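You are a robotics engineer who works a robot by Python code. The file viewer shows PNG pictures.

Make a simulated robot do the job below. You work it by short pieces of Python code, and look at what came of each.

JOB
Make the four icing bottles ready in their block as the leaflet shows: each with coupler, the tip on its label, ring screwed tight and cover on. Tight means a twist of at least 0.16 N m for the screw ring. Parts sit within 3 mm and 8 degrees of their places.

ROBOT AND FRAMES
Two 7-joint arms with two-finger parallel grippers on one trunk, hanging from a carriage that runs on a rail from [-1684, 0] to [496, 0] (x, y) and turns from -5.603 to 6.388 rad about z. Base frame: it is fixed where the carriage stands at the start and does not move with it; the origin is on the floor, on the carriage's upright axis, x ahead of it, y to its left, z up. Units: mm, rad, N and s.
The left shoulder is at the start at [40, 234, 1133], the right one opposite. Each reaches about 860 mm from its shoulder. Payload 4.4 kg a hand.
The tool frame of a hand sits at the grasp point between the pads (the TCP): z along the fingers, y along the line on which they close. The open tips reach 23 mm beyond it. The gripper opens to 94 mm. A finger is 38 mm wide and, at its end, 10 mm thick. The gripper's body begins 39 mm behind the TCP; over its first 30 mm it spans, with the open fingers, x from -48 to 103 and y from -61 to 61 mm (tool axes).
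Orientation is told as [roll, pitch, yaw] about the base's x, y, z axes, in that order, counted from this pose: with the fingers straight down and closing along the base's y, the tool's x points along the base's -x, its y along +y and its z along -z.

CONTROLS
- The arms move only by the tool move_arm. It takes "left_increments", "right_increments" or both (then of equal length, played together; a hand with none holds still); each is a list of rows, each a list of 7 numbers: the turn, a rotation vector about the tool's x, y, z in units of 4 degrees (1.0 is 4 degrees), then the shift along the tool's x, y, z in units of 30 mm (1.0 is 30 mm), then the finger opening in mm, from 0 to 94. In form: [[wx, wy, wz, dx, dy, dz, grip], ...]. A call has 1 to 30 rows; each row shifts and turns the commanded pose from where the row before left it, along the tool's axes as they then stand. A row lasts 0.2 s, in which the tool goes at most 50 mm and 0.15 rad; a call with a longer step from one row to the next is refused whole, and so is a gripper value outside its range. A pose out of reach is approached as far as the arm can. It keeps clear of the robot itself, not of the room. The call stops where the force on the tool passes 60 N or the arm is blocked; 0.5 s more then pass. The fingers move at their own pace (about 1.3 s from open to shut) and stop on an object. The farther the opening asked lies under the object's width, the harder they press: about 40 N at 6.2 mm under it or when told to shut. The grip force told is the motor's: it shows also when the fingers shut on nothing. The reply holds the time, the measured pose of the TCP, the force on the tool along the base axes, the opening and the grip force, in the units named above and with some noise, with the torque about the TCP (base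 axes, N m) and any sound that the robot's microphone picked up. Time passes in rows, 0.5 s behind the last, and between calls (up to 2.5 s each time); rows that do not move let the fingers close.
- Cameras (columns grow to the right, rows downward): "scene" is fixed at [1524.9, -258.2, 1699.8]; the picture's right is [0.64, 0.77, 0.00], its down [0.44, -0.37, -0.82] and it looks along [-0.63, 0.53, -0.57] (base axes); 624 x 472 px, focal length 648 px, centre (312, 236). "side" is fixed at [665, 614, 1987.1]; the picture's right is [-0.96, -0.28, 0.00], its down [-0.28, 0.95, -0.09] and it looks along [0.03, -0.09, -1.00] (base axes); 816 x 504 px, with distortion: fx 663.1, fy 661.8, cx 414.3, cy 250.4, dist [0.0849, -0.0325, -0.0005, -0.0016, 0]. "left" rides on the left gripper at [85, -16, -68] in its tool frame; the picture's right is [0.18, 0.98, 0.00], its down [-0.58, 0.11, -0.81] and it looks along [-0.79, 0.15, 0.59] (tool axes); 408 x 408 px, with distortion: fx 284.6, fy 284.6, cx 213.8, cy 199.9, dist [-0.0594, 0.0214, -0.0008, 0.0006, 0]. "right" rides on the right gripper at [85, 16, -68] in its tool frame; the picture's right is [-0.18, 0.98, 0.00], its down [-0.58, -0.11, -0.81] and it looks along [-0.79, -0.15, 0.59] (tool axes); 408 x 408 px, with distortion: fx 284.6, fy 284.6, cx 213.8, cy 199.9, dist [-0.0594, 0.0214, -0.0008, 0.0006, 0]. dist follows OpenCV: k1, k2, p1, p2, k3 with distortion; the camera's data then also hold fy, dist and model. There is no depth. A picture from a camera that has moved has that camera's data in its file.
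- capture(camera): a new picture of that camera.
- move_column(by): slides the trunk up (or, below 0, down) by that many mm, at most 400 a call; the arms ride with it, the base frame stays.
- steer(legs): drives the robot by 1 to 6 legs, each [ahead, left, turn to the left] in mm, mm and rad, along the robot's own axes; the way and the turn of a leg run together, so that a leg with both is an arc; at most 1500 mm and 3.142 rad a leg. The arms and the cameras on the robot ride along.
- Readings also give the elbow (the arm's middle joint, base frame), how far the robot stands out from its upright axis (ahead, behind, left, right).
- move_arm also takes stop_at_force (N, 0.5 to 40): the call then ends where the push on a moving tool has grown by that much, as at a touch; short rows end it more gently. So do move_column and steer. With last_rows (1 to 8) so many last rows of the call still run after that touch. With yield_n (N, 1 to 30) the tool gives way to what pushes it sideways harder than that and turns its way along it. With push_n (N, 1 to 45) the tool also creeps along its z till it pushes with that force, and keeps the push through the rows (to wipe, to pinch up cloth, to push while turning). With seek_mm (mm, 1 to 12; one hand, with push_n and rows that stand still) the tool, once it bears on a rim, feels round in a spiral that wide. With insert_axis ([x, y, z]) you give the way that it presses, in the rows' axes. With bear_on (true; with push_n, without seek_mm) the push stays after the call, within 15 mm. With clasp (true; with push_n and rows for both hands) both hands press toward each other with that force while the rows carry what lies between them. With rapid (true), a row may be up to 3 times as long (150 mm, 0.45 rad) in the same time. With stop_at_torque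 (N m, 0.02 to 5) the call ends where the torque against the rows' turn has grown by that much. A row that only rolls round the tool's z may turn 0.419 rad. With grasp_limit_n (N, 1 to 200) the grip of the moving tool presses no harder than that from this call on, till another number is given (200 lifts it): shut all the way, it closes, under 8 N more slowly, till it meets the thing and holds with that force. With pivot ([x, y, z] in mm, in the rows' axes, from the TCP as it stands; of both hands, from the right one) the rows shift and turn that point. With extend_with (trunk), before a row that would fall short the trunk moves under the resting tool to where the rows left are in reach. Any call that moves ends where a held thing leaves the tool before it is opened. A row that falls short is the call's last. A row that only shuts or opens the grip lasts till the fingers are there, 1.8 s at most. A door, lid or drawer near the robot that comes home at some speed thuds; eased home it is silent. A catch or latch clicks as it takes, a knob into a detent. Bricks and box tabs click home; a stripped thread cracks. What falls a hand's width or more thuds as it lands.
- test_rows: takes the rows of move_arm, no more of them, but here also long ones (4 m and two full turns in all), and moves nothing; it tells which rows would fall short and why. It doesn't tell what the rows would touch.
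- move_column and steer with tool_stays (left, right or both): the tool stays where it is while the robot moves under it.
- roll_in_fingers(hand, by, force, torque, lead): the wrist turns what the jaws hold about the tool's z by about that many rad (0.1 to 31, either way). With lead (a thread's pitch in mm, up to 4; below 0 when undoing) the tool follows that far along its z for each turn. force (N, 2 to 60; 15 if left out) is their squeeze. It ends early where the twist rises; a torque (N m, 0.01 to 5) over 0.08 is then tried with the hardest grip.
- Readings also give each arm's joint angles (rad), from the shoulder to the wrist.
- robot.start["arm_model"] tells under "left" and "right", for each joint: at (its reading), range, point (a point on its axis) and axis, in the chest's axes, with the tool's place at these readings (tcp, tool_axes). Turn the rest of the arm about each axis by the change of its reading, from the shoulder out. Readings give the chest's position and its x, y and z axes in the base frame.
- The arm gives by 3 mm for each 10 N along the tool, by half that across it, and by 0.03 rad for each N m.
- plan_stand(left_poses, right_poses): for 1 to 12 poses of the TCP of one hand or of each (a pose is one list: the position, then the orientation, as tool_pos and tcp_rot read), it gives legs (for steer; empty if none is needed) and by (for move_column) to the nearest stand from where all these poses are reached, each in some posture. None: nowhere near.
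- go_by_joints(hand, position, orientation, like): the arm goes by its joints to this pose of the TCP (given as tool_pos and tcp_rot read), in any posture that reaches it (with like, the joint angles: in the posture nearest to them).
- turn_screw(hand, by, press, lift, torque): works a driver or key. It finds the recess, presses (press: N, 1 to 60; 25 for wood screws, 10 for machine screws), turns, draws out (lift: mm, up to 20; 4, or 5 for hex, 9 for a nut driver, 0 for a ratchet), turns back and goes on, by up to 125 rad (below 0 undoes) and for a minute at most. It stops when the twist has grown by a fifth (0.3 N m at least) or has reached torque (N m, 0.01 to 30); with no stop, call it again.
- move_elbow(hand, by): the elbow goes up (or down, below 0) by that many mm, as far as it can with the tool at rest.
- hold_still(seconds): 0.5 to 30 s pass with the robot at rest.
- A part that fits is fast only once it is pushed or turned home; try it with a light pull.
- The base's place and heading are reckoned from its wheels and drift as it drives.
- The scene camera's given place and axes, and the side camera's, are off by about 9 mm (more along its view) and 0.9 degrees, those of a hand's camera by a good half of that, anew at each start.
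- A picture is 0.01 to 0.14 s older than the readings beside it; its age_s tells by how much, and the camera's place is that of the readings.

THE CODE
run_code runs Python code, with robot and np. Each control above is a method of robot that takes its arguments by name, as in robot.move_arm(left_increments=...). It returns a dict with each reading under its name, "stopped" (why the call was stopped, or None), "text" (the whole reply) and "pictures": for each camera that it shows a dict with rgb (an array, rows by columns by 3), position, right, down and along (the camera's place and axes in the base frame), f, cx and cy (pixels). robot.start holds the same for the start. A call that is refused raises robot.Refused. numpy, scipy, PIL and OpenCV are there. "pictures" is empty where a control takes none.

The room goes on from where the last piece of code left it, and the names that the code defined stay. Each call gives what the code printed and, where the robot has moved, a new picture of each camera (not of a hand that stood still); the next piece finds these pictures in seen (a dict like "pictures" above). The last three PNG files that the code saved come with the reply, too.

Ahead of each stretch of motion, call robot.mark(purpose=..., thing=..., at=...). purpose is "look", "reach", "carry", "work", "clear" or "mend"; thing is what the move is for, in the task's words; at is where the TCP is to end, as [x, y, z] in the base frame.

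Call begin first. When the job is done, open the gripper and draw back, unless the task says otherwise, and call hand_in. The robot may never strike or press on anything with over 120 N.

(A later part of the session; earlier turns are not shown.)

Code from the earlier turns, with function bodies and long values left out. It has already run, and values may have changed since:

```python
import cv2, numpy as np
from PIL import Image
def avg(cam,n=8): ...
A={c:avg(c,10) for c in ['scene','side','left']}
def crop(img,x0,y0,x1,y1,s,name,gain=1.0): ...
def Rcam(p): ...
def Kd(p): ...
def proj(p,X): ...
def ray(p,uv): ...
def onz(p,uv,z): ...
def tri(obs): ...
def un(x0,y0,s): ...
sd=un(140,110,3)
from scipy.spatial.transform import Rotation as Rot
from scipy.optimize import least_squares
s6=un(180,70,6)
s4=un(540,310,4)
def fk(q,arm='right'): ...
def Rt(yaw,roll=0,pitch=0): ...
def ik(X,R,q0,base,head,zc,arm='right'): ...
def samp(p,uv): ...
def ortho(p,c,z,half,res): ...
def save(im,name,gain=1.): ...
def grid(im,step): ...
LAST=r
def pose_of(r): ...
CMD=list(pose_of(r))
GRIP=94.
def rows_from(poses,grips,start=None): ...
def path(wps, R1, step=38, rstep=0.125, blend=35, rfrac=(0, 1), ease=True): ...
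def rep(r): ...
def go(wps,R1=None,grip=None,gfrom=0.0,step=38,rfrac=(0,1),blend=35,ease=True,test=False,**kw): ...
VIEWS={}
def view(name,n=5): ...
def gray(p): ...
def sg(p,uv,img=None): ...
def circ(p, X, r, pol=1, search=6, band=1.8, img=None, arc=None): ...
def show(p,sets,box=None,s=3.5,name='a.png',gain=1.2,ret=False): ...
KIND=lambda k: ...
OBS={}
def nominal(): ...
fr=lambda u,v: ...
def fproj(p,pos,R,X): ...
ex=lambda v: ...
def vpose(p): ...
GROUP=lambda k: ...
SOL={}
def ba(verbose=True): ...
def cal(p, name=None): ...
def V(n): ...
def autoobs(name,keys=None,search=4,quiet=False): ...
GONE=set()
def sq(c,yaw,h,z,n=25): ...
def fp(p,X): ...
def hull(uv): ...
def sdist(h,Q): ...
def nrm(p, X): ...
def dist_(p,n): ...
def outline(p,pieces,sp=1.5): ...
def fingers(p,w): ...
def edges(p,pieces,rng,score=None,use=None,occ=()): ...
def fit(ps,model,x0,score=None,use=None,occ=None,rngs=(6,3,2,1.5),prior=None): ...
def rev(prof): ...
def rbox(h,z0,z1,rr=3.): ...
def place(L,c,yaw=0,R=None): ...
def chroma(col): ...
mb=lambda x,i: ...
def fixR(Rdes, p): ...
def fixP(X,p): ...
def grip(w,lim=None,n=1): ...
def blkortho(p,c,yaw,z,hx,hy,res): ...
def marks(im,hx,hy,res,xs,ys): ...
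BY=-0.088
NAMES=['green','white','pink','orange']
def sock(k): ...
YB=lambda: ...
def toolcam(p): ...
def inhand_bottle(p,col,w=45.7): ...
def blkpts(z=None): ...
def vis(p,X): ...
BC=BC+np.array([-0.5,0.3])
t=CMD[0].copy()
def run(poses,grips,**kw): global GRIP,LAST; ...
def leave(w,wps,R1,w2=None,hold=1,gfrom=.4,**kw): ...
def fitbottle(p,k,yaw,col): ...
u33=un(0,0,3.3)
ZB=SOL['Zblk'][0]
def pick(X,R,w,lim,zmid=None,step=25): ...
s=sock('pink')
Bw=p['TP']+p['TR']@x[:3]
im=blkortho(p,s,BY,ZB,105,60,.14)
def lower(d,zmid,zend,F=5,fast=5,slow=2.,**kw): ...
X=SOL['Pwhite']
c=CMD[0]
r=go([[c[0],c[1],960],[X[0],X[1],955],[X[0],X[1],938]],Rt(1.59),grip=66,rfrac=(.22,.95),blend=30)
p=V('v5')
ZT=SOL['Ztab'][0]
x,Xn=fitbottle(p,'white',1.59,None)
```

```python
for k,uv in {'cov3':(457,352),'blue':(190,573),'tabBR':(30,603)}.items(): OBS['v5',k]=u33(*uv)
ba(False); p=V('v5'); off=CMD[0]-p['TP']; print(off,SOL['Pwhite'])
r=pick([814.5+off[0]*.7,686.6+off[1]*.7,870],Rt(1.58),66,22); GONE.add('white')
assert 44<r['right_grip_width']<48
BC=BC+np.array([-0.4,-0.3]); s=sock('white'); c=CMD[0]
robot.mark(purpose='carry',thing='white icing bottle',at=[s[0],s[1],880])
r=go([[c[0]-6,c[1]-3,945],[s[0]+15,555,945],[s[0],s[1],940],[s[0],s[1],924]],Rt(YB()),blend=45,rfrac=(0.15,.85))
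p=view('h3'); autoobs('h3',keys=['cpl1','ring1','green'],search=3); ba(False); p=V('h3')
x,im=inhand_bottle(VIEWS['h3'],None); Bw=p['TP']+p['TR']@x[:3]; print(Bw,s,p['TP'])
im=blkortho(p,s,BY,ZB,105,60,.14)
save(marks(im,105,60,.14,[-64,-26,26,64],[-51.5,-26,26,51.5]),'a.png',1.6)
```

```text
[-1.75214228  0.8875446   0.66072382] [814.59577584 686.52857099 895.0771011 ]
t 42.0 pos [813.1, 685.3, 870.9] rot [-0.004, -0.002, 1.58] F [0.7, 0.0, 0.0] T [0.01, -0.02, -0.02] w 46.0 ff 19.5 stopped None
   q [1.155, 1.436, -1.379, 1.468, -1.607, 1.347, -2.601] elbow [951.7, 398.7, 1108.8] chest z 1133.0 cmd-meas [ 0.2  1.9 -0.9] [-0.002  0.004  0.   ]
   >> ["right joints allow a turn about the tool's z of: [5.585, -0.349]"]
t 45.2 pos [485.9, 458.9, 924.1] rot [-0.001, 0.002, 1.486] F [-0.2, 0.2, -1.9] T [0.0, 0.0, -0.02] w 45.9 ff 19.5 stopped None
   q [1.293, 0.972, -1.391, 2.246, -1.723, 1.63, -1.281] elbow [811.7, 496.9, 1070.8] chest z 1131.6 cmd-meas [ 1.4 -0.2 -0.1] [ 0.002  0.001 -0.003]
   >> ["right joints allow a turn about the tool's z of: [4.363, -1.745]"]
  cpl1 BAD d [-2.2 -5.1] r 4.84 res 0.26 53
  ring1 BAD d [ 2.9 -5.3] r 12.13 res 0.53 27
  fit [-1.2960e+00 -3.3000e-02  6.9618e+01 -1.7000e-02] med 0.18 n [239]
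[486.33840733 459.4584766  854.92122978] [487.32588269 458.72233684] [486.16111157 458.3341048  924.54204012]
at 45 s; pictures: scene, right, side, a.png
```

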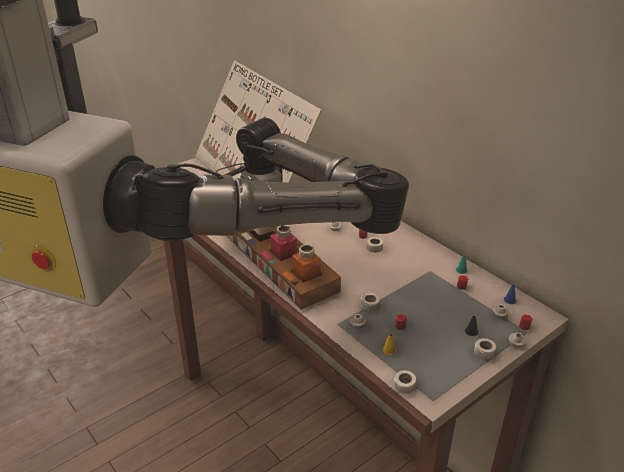

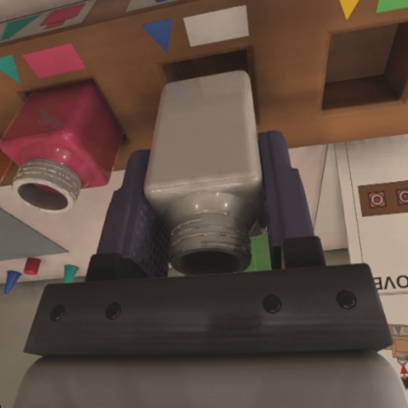

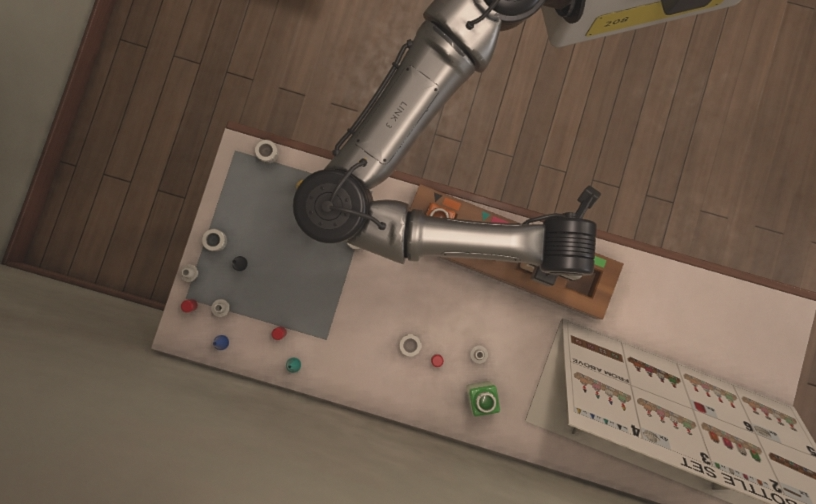

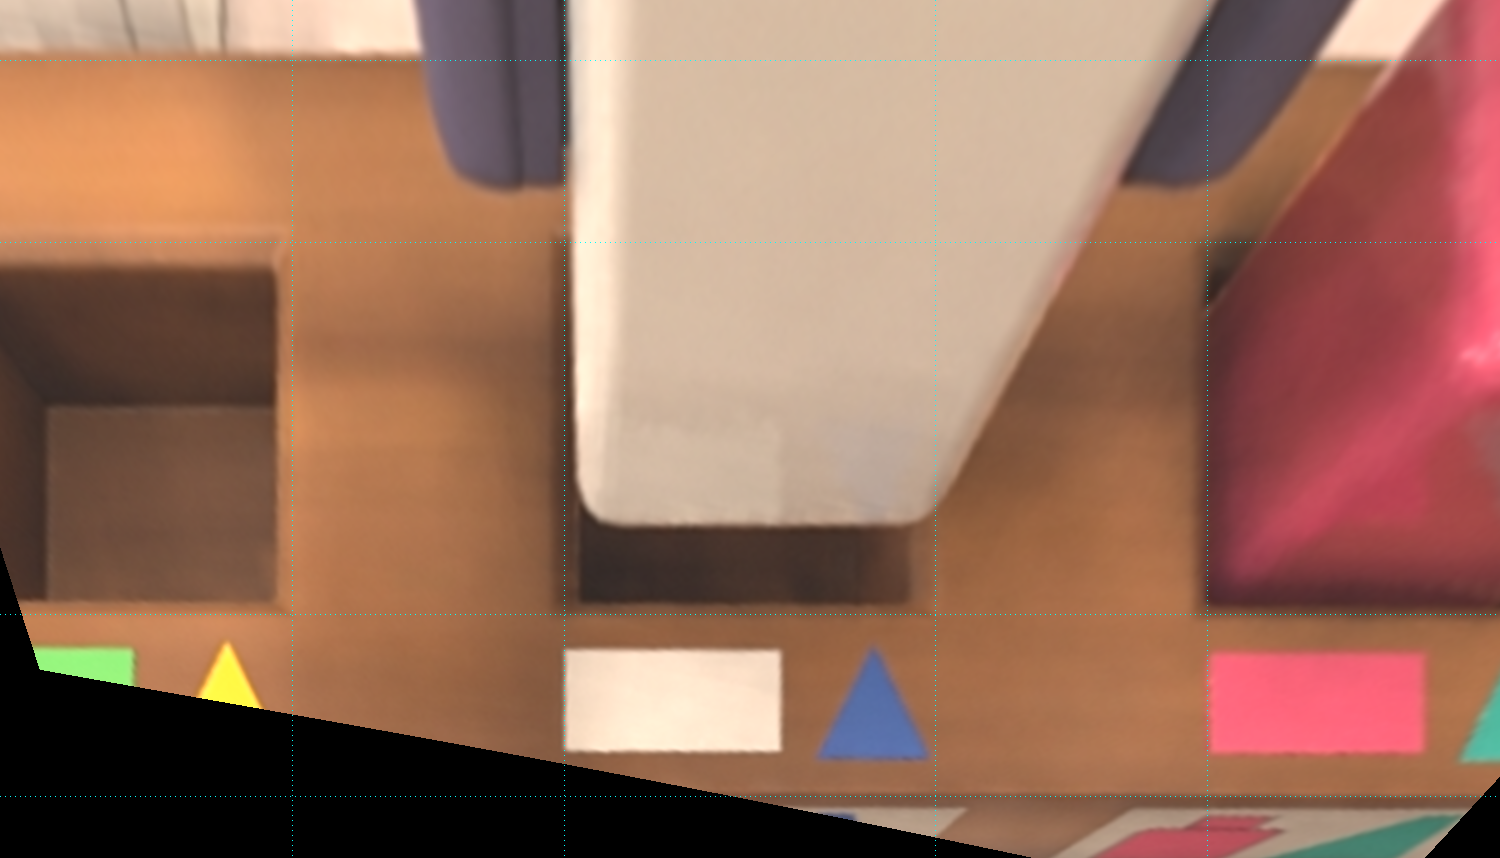

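```python
scn=cal(A['scene'],'scene'); sdn=cal(A['side'],'side')
for n,o in {'leafTR':[(scn,s6(848,238)),(sdn,s4(114,458))],'leafBR':[(scn,s6(560,893)),(sdn,s4(90,38))],'baseBR':[(scn,s6(916,773)),(sdn,sd(1159,929))]}.items(): print(n,*tri(o))
r=lower([0,0],884,875)
assert r['stopped'] and r['right_tool_pos'][2]<883.5
robot.mark(purpose='clear',thing='white icing bottle',at=[487,459,950])
r=grip(64)
X=SOL['Pgreen']; c=CMD[0]
robot.mark(purpose='reach',thing='green icing bottle',at=[X[0],X[1],870])
wps=[[c[0],c[1],958],[535,600,955],[X[0]+4,X[1],950],[X[0]+2,X[1],938]]
t=go(wps,Rt(2.025),rfrac=(.22,.8),test=True); print(t)
if t.startswith('every'):
    r=go(wps,Rt(2.025),grip=62,rfrac=(.22,.8),blend=30)
    p=view('v6'); E=autoobs('v6'); ba(False); p=V('v6'); ZT=SOL['Ztab'][0]
    x,Xn=fitbottle(p,'green',2.025,[70,140,60]); print(p['TP'])
```

```text
leafTR [ 417.83312294  689.93806206 1064.32908188] [array([0., 0.]), array([ 0., -0.])]
leafBR [407.60176396 542.07006666 809.19516433] [array([-0.6, -0.1]), array([-0.7,  0.4])]
baseBR [420.67195135 727.8307793  802.49928551] [array([-0.4, -0. ]), array([-0.6,  0.3])]
t 48.2 pos [486.5, 458.5, 880.3] rot [-0.004, 0.003, 1.486] F [0.0, -0.5, -3.0] T [0.0, 0.06, -0.01] w 45.9 ff 18.8 stopped stopped in row 12 (right hand): the force on the tool changed by as much as was asked; the commanded pose now lies on the row's line, as far along as the tool got
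   q [1.213, 0.967, -1.433, 2.22, -1.824, 1.569, -1.299] elbow [813.5, 489.4, 1052.0] chest z 1131.5 cmd-meas [0.4 0.3 0. ] [ 0.003  0.004 -0.003]
   >> ["right joints allow a turn about the tool's z of: [4.363, -1.745]", "stopped in row 12 (right hand): the force on the tool changed by as much as was asked; the commanded pose now lies on the row's line, as far along as the tool got"]
t 49.0 pos [486.7, 458.0, 880.5] rot [-0.004, 0.003, 1.486] F [0.5, 0.0, -0.4] T [-0.03, 0.02, 0.03] w 63.7 ff 0.1 stopped None
   q [1.215, 0.965, -1.433, 2.218, -1.824, 1.569, -1.3] elbow [810.6, 490.3, 1050.4] chest z 1131.6 cmd-meas [ 0.2  0.8 -0.2] [ 0.003  0.004 -0.003]
   >> ["right joints allow a turn about the tool's z of: [4.363, -1.745]"]
every row is in reach
t 51.5 pos [510.5, 712.1, 939.4] rot [-0.005, 0.004, 2.027] F [-0.7, -0.1, 0.5] T [-0.03, 0.0, -0.01] w 61.7 ff 0.0 stopped None
   q [1.401, 0.859, -1.372, 1.361, -1.696, 1.623, -2.59] elbow [767.9, 514.3, 1091.6] chest z 1128.3 cmd-meas [-0.5 -1.9 -1.4] [ 0.001  0.006 -0.002]
   >> ["right joints allow a turn about the tool's z of: [5.585, -0.349]"]
  green ok d [-0.4  0.3] r 12.2 res 0.0 72
  neck [507.8 710.2 894.8] 12.19
  fit [507.318 711.53    2.014] med 0.17 n [210]
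[511.4009106  711.62250127 939.25452251]
at 51 s; pictures: scene, right, side, a.png
```

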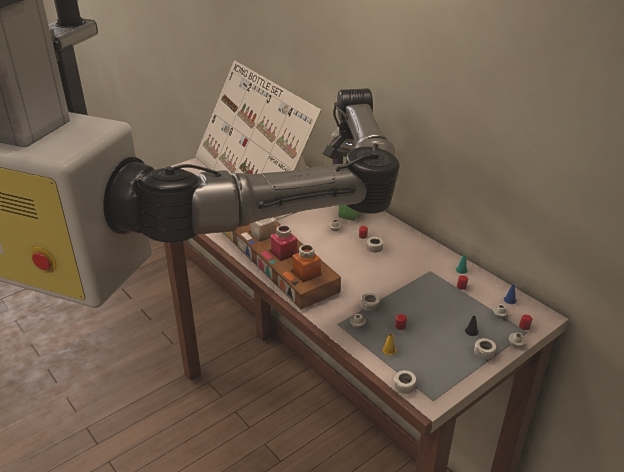

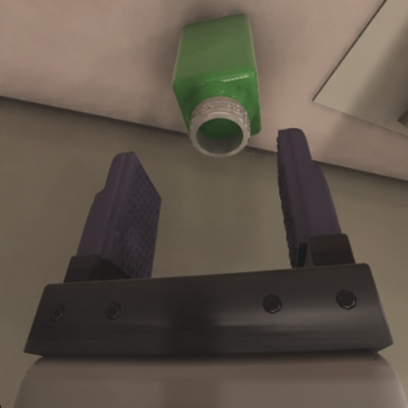

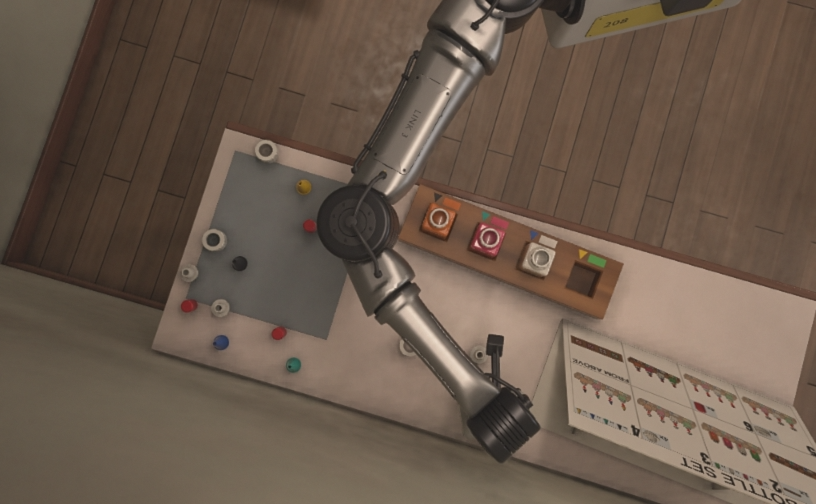

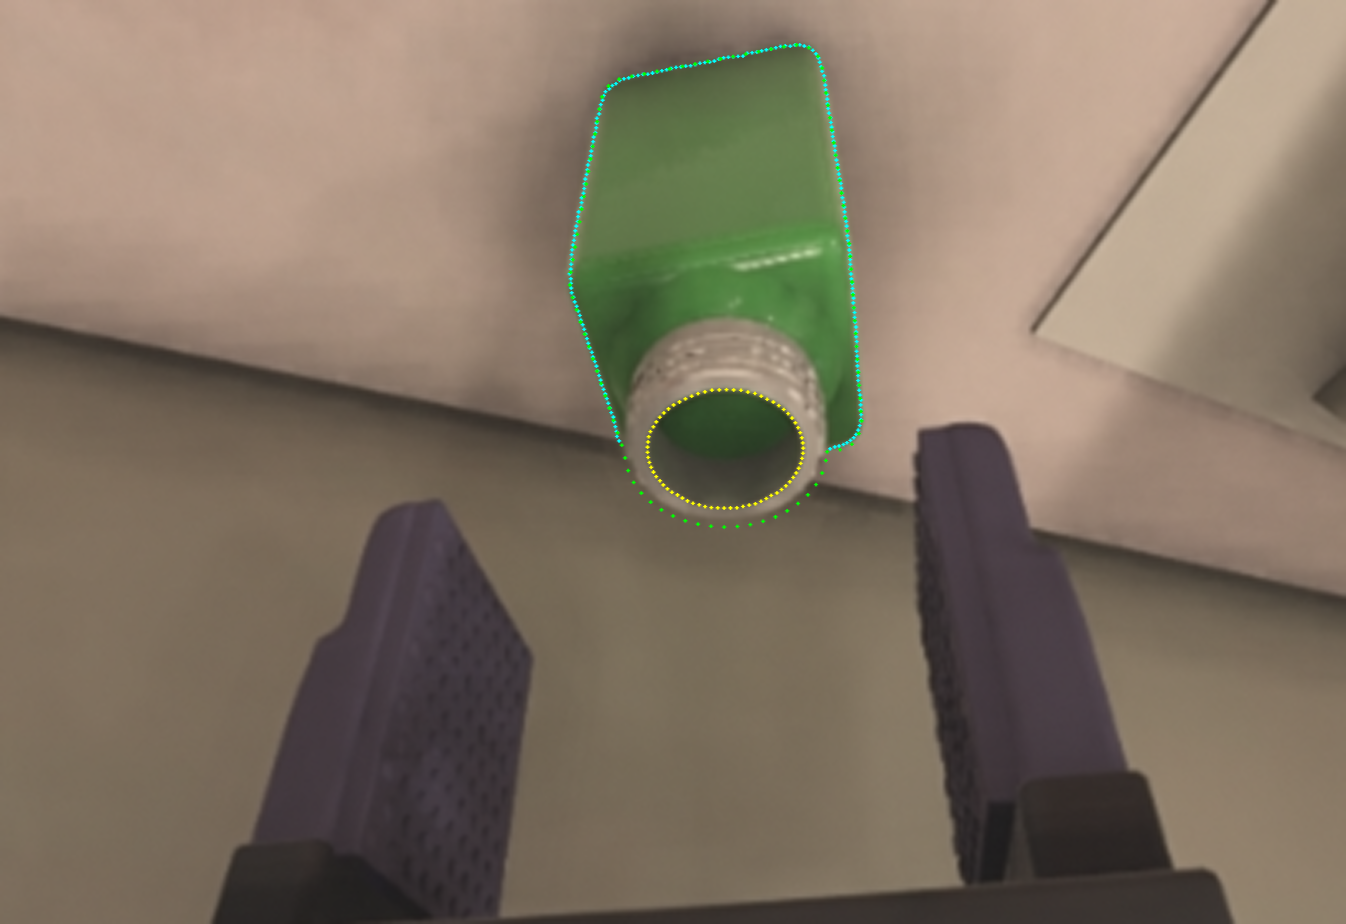

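```python
off=CMD[0]-p['TP']; print(off)
r=pick([507.8+off[0]*.7,710.3+off[1]*.7,870],Rt(2.017),62,22); GONE.add('green')
assert 44<r['right_grip_width']<48
BC=BC+np.array([-0.6,0.3]); s=sock('green'); c=CMD[0]
robot.mark(purpose='carry',thing='green icing bottle',at=[s[0],s[1],880])
r=go([[c[0]+8,c[1]-10,950],[505,560,982],[s[0],s[1],972],[s[0],s[1],924]],Rt(YB()),blend=35,rfrac=(0.25,.85))
p=view('h4'); p=V('h4')
x,im=inhand_bottle(VIEWS['h4'],[70,140,60]); Bw=p['TP']+p['TR']@x[:3]; print(Bw,s,p['TP'])
im=blkortho(p,s,BY,ZB,105,60,.14)
save(marks(im,105,60,.14,[-55,-26,26,64],[-51.5,-26,26,51.5]),'a.png',1.6)
```

```text
[-1.24990789 -0.87085387 -0.83452251]
t 53.7 pos [507.1, 711.6, 871.7] rot [-0.003, -0.002, 2.018] F [1.0, -0.6, 0.4] T [-0.01, 0.05, 0.0] w 45.9 ff 19.6 stopped None
   q [1.302, 0.838, -1.396, 1.328, -1.742, 1.503, -2.588] elbow [761.3, 509.7, 1062.0] chest z 1128.3 cmd-meas [-0.2 -1.9 -1.7] [-0.003  0.002 -0.001]
   >> ["right joints allow a turn about the tool's z of: [5.585, -0.349]"]
t 56.3 pos [396.1, 465.1, 924.0] rot [-0.004, -0.004, 1.484] F [0.1, 0.3, -2.4] T [0.02, 0.0, -0.03] w 45.9 ff 20.0 stopped None
   q [1.3, 0.714, -1.386, 2.046, -1.752, 1.672, -1.23] elbow [717.9, 515.6, 1059.0] chest z 1134.4 cmd-meas [1.  1.8 0. ] [-0.004  0.004 -0.001]
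   >> ["right joints allow a turn about the tool's z of: [4.189, -1.745]"]
  fit [-1.3500e+00  7.4000e-02  7.2642e+01 -2.5000e-02] med 0.19 n [226]
[397.21347984 466.7729595  850.74084973] [397.07413787 466.93211871] [396.85695891 465.13694999 923.37580079]
at 56 s; pictures: scene, right, side, a.png
```

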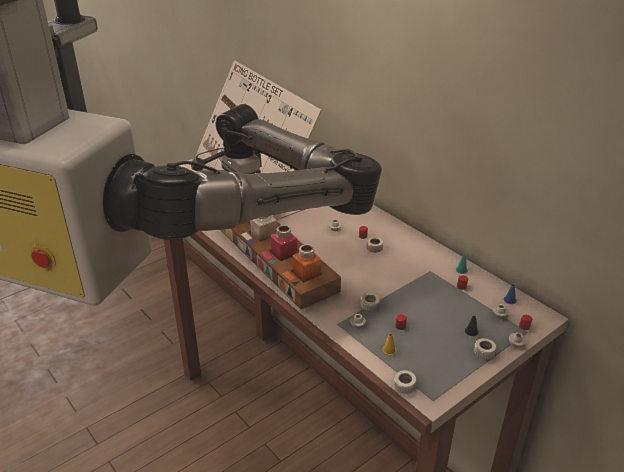

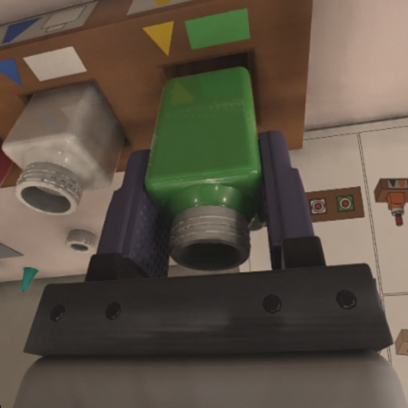

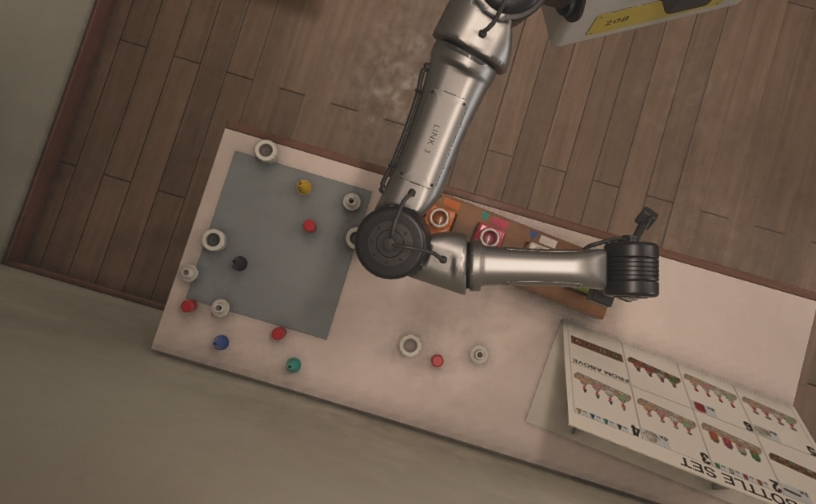

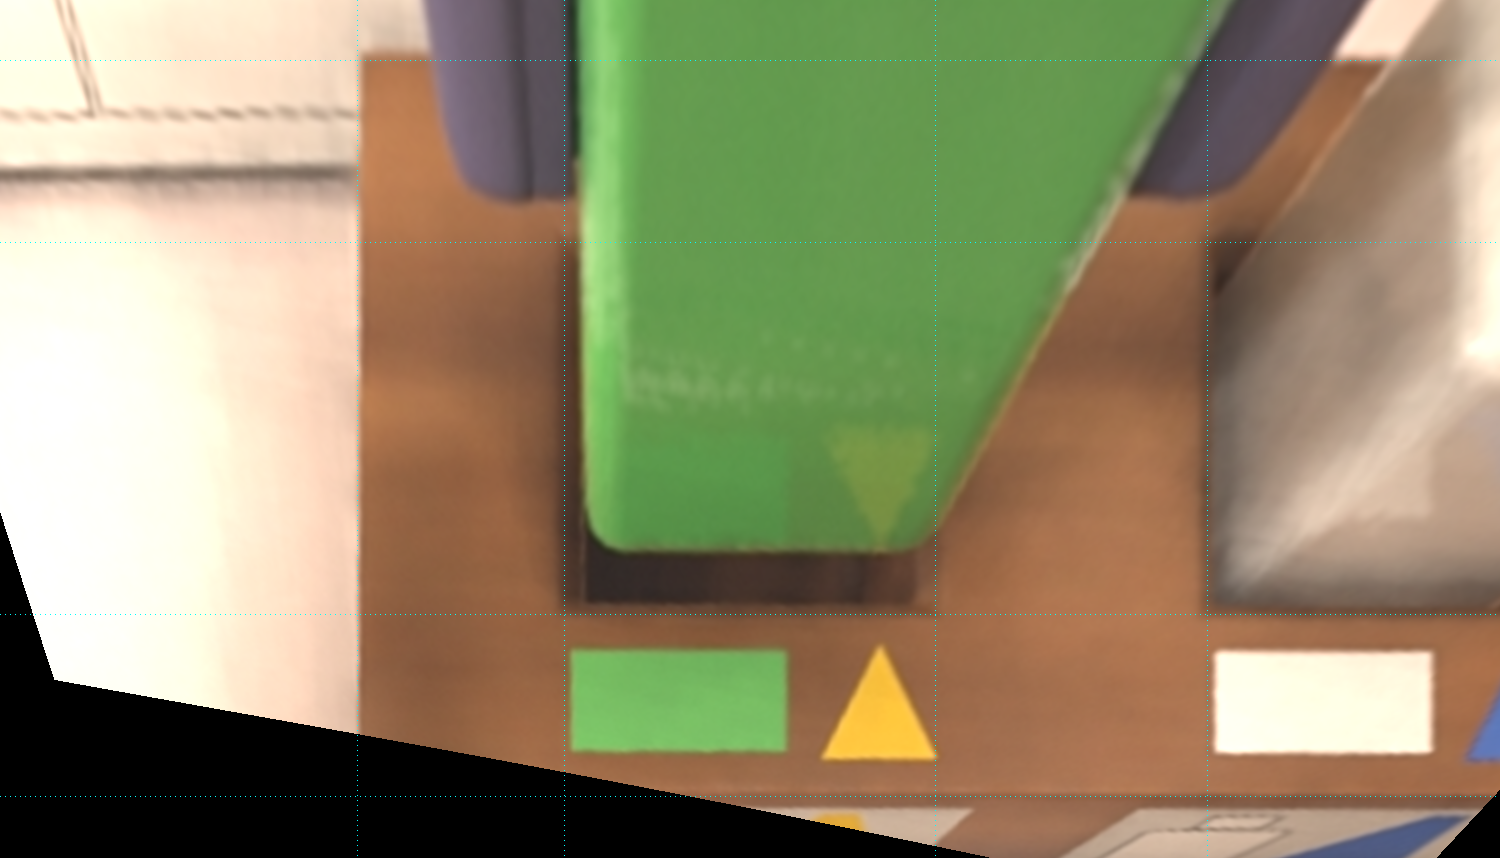

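```python
r=lower([0,1.0],885,876)
ims=[]
for vn,k in [('v2','cpl1'),('h1','cpl2'),('h1','cpl1'),('v4','cpl3'),('v4','cpl4'),('v4','yellow'),('v4','black'),('v5','blue')]:
    p=V(vn); uv=fp(p,SOL['P'+k]-[0,0,12 if k[:3]=='cpl' else 20]); ims.append(cv2.resize(show(p,[],(uv[0]-32,uv[1]-32,uv[0]+32,uv[1]+32),6,gain=1.3,ret=True),(384,384)))
Image.fromarray(np.vstack([np.hstack(ims[:4]),np.hstack(ims[4:])])).save('a.png')
```

```text
t 59.0 pos [396.2, 466.8, 882.8] rot [-0.004, -0.004, 1.484] F [0.3, -0.9, -1.5] T [-0.03, -0.01, 0.0] w 45.9 ff 19.7 stopped stopped in row 11 (right hand): the force on the tool changed by as much as was asked; the commanded pose now lies on the row's line, as far along as the tool got
   q [1.258, 0.714, -1.443, 2.019, -1.819, 1.606, -1.25] elbow [719.4, 514.2, 1045.7] chest z 1131.9 cmd-meas [0.6 0.6 0. ] [-0.003  0.003 -0.001]
   >> ["right joints allow a turn about the tool's z of: [4.363, -1.745]", "stopped in row 11 (right hand): the force on the tool changed by as much as was asked; the commanded pose now lies on the row's line, as far along as the tool got"]
at 59 s; pictures: scene, right, side, a.png
```

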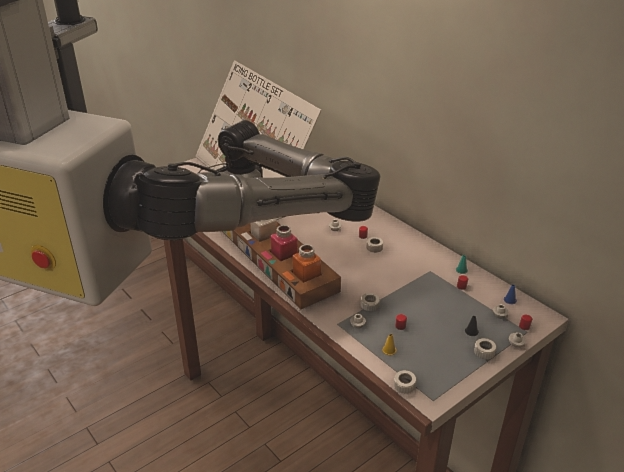

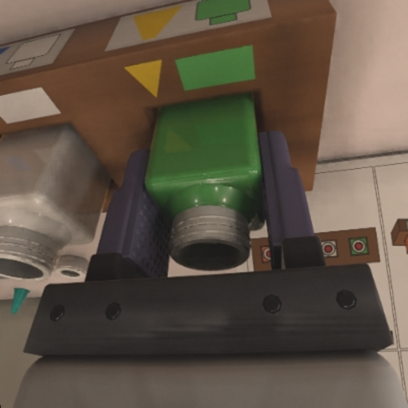

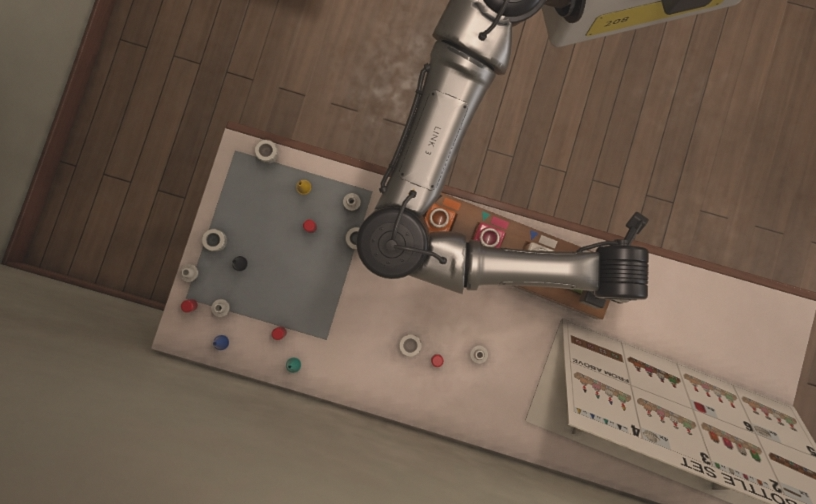

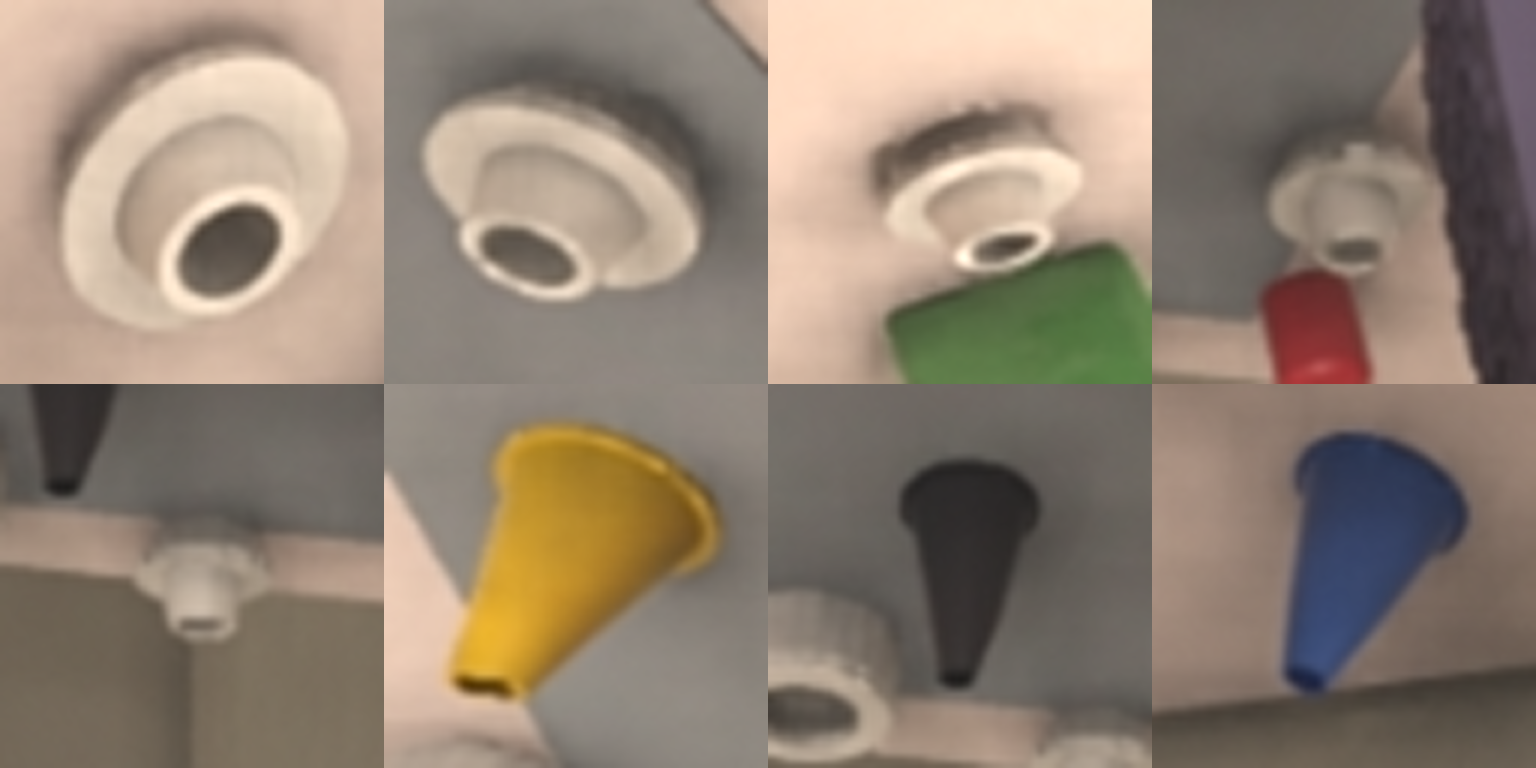

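```python
robot.mark(purpose='clear',thing='green icing bottle',at=[397,467,950])
r=grip(62)
X=SOL['Pcpl1']; c=CMD[0]
robot.mark(purpose='reach',thing='coupler',at=[X[0],X[1],836])
r=go([[c[0],c[1],955],[505,545,950],[X[0],X[1],915],[X[0],X[1],872]],Rt(YB()),grip=44,gfrom=.3,blend=35)
p=view('v7'); E=autoobs('v7'); ba(False); p=V('v7'); ZT=SOL['Ztab'][0]; print(ZT,SOL['Pcpl1'],p['TP'])
def cplmodel(c,rp,h1,rf,h2,rb,rt,h3,R=None):
    return [place(rev(pr),c,R=R) for pr in ([(rp,0),(rp,h1)],[(rf,h1),(rf,h2)],[(rb,h2),(rt,h3)])]
X=SOL['Pcpl1']; uv=fp(p,X-[0,0,12])
rings=[place(rev([q]),[X[0],X[1],ZT]) for q in [(12,0),(15.5,10),(15.5,12),(9,12),(7.3,X[2]-ZT)]]
Image.fromarray(np.hstack([show(p,[],(uv[0]-45,uv[1]-45,uv[0]+45,uv[1]+45),8,gain=1.3,ret=True),show(p,[fp(p,q) for q in rings],(uv[0]-45,uv[1]-45,uv[0]+45,uv[1]+45),8,gain=1.3,ret=True)])).save('a.png')
```

```text
t 59.7 pos [396.1, 466.8, 882.8] rot [-0.004, -0.004, 1.484] F [-0.2, 0.1, 0.5] T [-0.01, 0.01, 0.0] w 61.6 ff 0.1 stopped None
   q [1.258, 0.714, -1.443, 2.019, -1.819, 1.606, -1.25] elbow [719.4, 514.2, 1045.7] chest z 1132.0 cmd-meas [0.7 0.6 0. ] [-0.003  0.003 -0.001]
   >> ["right joints allow a turn about the tool's z of: [4.363, -1.745]"]
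t 62.2 pos [530.3, 642.9, 871.5] rot [0.001, 0.002, 1.48] F [0.4, 0.2, 0.4] T [0.03, 0.04, -0.02] w 44.1 ff 0.2 stopped None
   q [1.225, 0.986, -1.36, 1.653, -1.763, 1.506, -1.88] elbow [816.2, 488.7, 1060.4] chest z 1132.0 cmd-meas [ 0.7 -0.6  0.5] [ 0.002 -0.001  0.003]
   >> ["right joints allow a turn about the tool's z of: [4.887, -1.047]"]
  cpl1 ok d [-0.9 -0.1] r 5.3 res 0.0 72
  ring1 ok d [-1.7 -0.2] r 12.02 res 0.09 72
799.0006063747288 [530.70916889 642.33359919 823.37115003] [531.16010269 642.89544156 871.97151147]
at 62 s; pictures: scene, right, side, a.png
```

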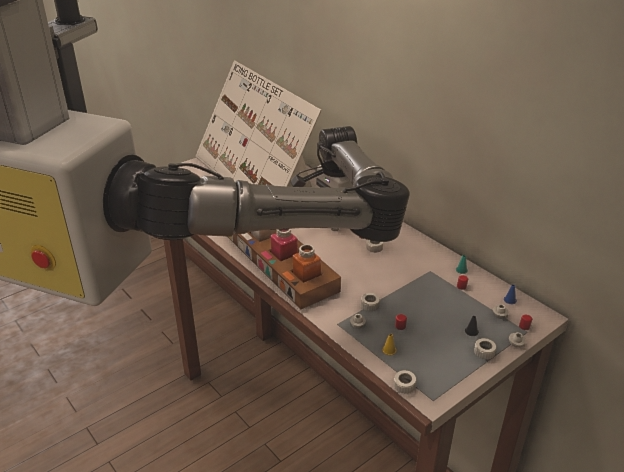

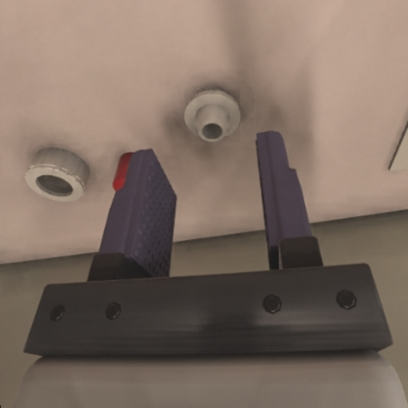

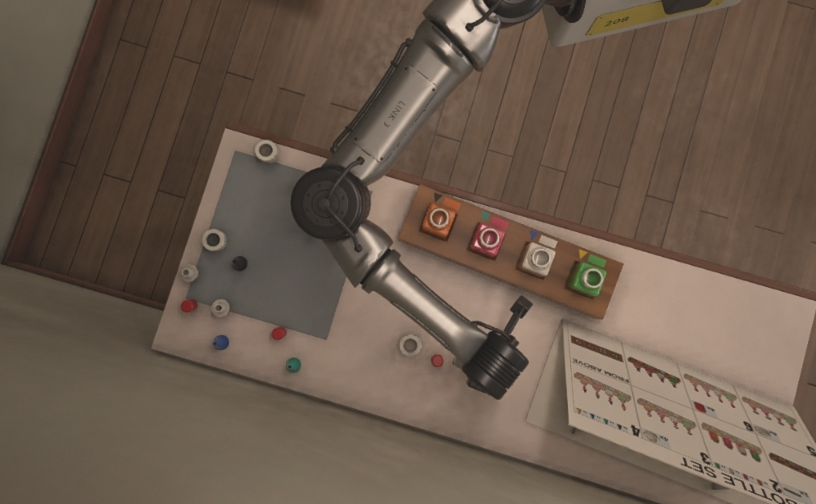

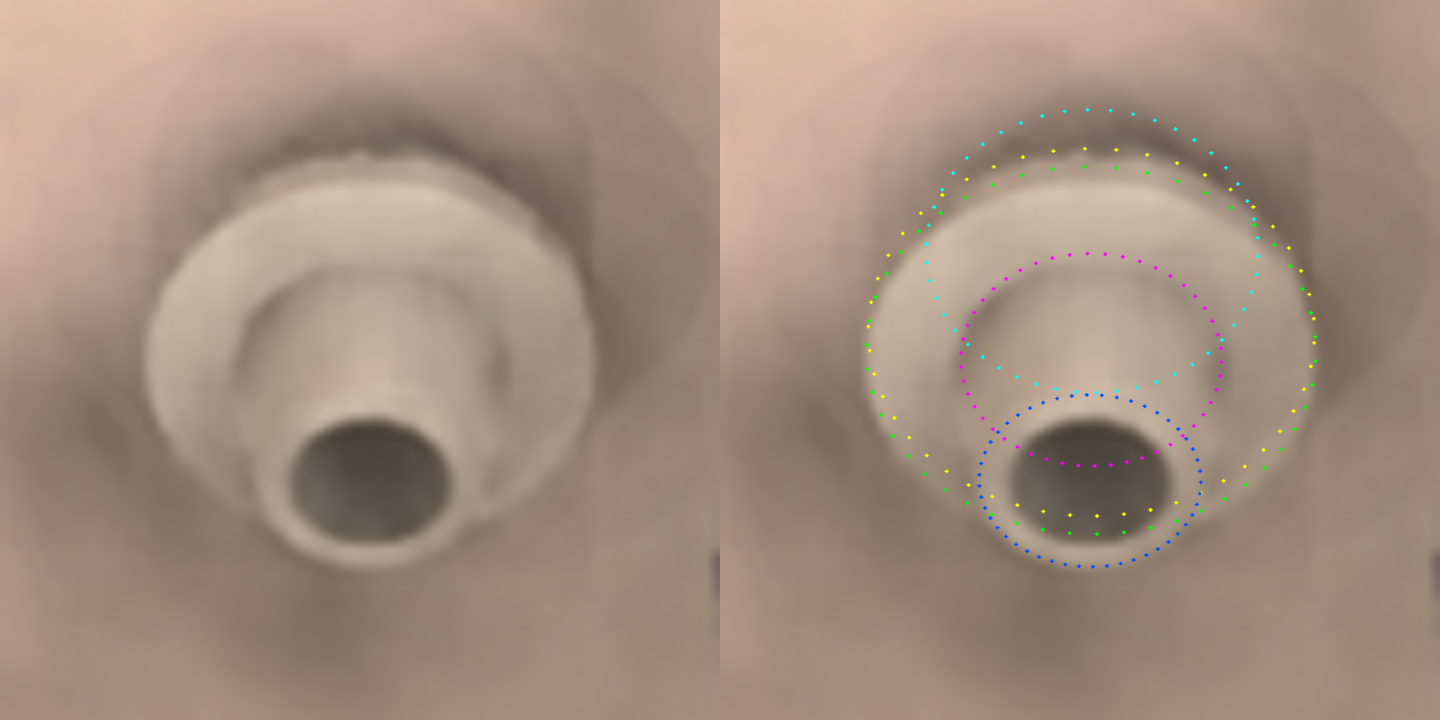

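```python
sdn=cal(avg('side',6),'side'); ZN=SOL['Zneck'][0]+10.2
for k in NAMES:
    g=circ(sdn,np.r_[sock(k),ZN],12.2,search=2); print(k,np.round(g['X'],1),np.round(sock(k),1),round(g['r'],1))
off=CMD[0]-p['TP']; print(off)
r=pick([X[0]+off[0],X[1]+off[1],836.6+off[2]*.5],Rt(YB()),34,14,step=14); GONE.add('cpl1')
p=view('g2'); q=toolcam(p)
def tcirc(q,c,r,pol=1,search=3,**kw):
    return circ(q,np.array(c,float),r,pol=pol,search=search,**kw)
g=tcirc(q,[0,0,13.2],5.3); print(g['X'],g['r'],g['res'],g['n'])
show(q,[g['E']],(140,110,290,270),7,gain=1.5)
```

```text
green [396.8 466.7 905. ] [397.1 466.9] 12.1
white [486.8 458.6 905. ] [486.7 459. ] 12.3
pink [577.2 450.6 905. ] [576.4 451.1] 12.2
orange [666.5 442.6 905. ] [666.  443.2] 12.2
[-0.38099852 -0.44710452 -0.12151147]
t 64.9 pos [529.8, 641.7, 836.8] rot [-0.001, 0.002, 1.48] F [0.9, 0.4, 1.0] T [-0.01, 0.02, -0.02] w 17.4 ff 11.5 stopped None
   q [1.189, 0.97, -1.401, 1.621, -1.791, 1.435, -1.883] elbow [811.6, 488.4, 1048.9] chest z 1134.0 cmd-meas [ 0.5  0.2 -0.3] [0.002 0.001 0.003]
   >> ["right joints allow a turn about the tool's z of: [4.887, -1.047]"]
[ 0.52009227  0.16879941 13.2       ] 5.2547315166700415 0.09593665367974147 72
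at 65 s; pictures: scene, right, side, a.png
```

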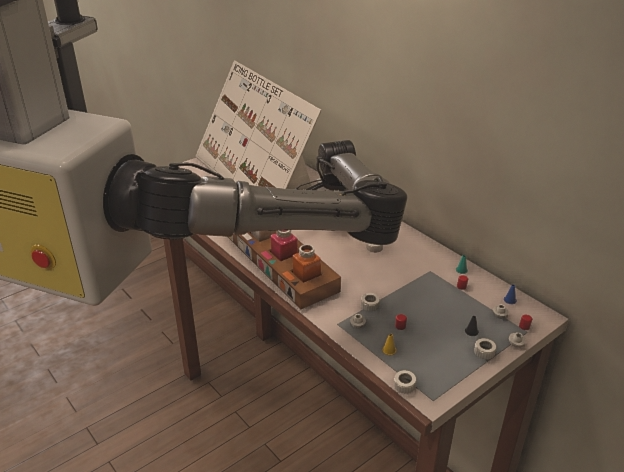

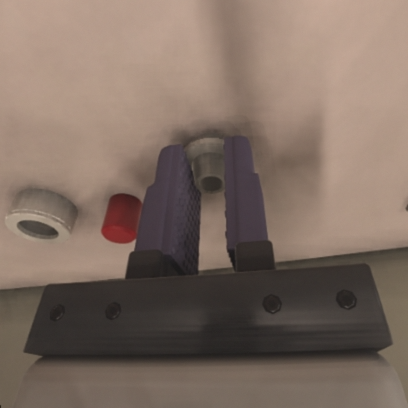

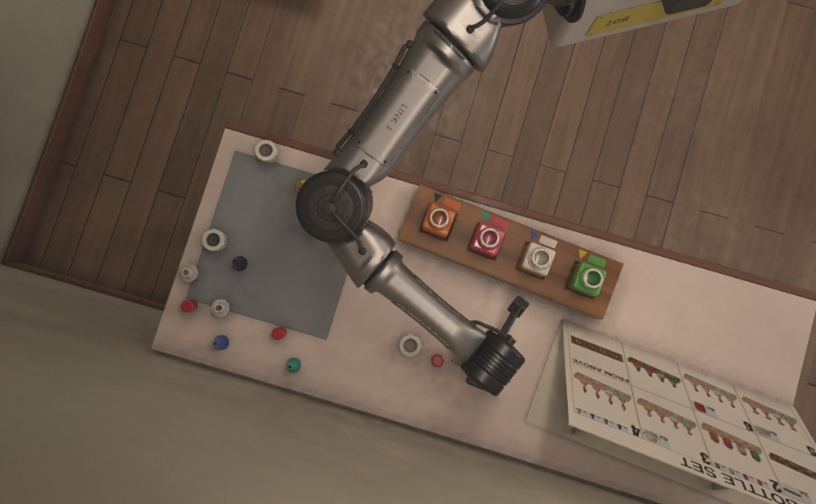

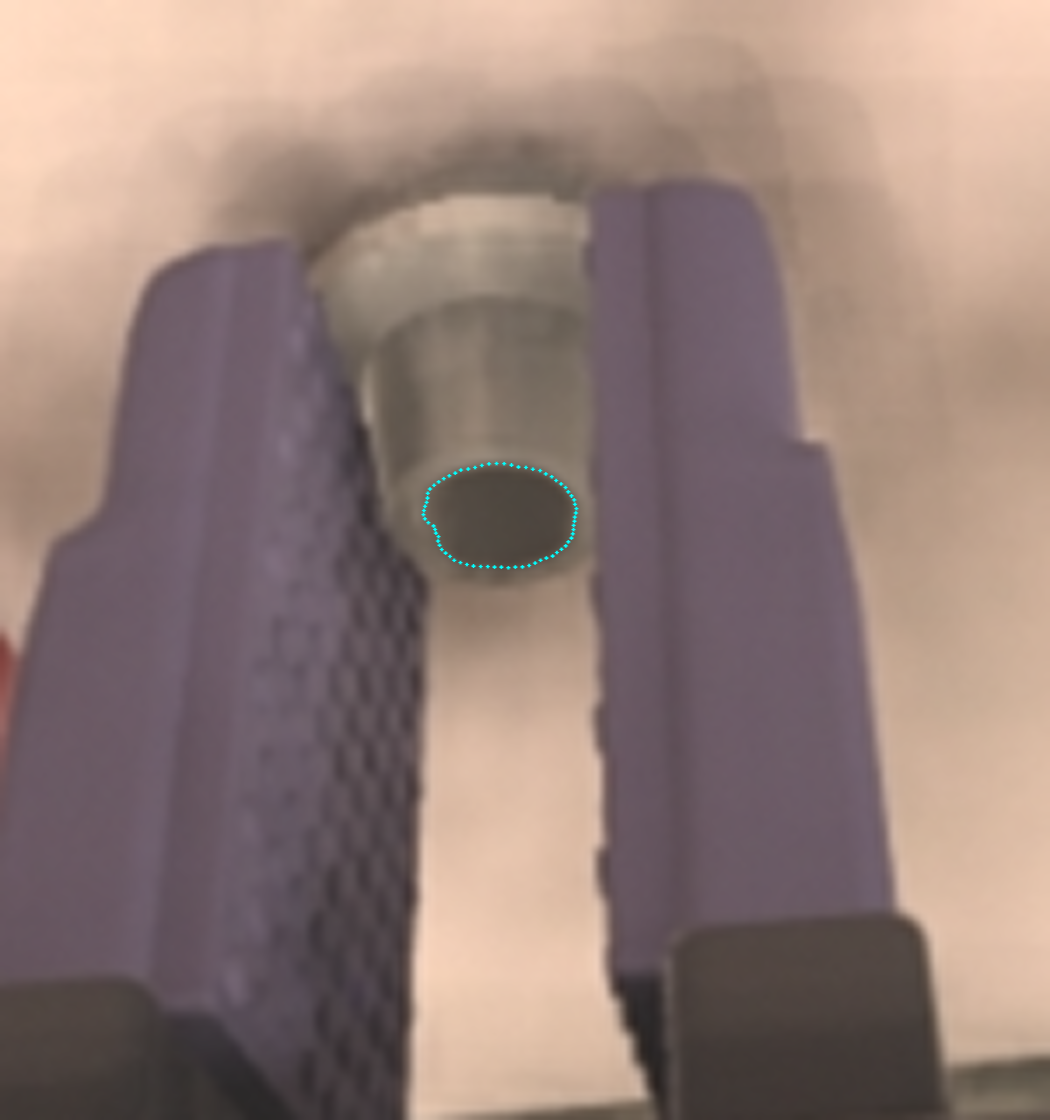

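```python
NECK={'green':np.array([396.9,466.9]),'white':np.array([486.7,458.8]),'pink':np.array([576.9,450.8]),'orange':np.array([666.4,442.9])}
s=NECK['green']; c=CMD[0]
robot.mark(purpose='carry',thing='coupler',at=[s[0],s[1],932])
r=go([[c[0],c[1]-3,900],[500,555,968],[s[0],s[1],968],[s[0],s[1]+.4,952]],Rt(YB()),blend=30)
def hover_cpl(name,k,zt=13.2):
    p=view(name); q=toolcam(p); p=cal(p)
    g=circ(q,np.array([0,0,zt]),5.3,search=3); print('  held top',np.round(g['X'],2),round(g['r'],2),round(g['res'],2))
    yaw=YB(); n=circ(p,np.r_[NECK[k],ZN],12.25,search=3,arc=(yaw+np.pi-1.5,yaw+np.pi+1.5)); print('  neck',np.round(n['X'],2),round(n['r'],2),round(n['res'],2),n['n'])
    E=onz(p,n['E'],ZN)[:,:2]; cc=least_squares(lambda x:np.linalg.norm(E-x,axis=1)-12.25,n['X'][:2],loss='cauchy',f_scale=.2).x
    Bw=p['TP']+p['TR']@(g['X']+[0,0,24]); d=cc-Bw[:2]; print('  neck fixed r',np.round(cc,2),'plug',np.round(Bw,2),'TP',np.round(p['TP'],1),'shift',np.round(d,2))
    Image.fromarray(np.hstack([show(p,[],(150,60,280,210),5.5,gain=1.5,ret=True),show(p,[g['E'],n['E'],fp(q,place(rev([(15.3,11.4)]),g['X'])),fp(p,place(rev([(12.25,0)]),[*cc,ZN]))],(150,60,280,210),5.5,gain=1.5,ret=True)])).save('a.png')
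    return d
d=hover_cpl('h5','green')
```

```text
t 67.2 pos [396.7, 467.7, 953.3] rot [-0.002, 0.001, 1.478] F [0.4, 0.3, 1.1] T [0.02, 0.04, 0.02] w 17.4 ff 11.1 stopped None
   q [1.363, 0.719, -1.367, 2.049, -1.677, 1.702, -1.223] elbow [717.3, 517.3, 1075.0] chest z 1131.1 cmd-meas [ 0.2 -0.4 -1.3] [0.001 0.002 0.005]
   >> ["right joints allow a turn about the tool's z of: [4.189, -1.745]"]
  held top [-0.47  0.04 13.2 ] 6.2 0.07
  neck [397.33 468.24 905.  ] 12.41 0.01 52
  neck fixed r [397.26 468.04] plug [397.61 468.13 915.79] TP [397.6 467.7 953. ] shift [-0.34 -0.08]
at 67 s; pictures: scene, right, side, a.png
```

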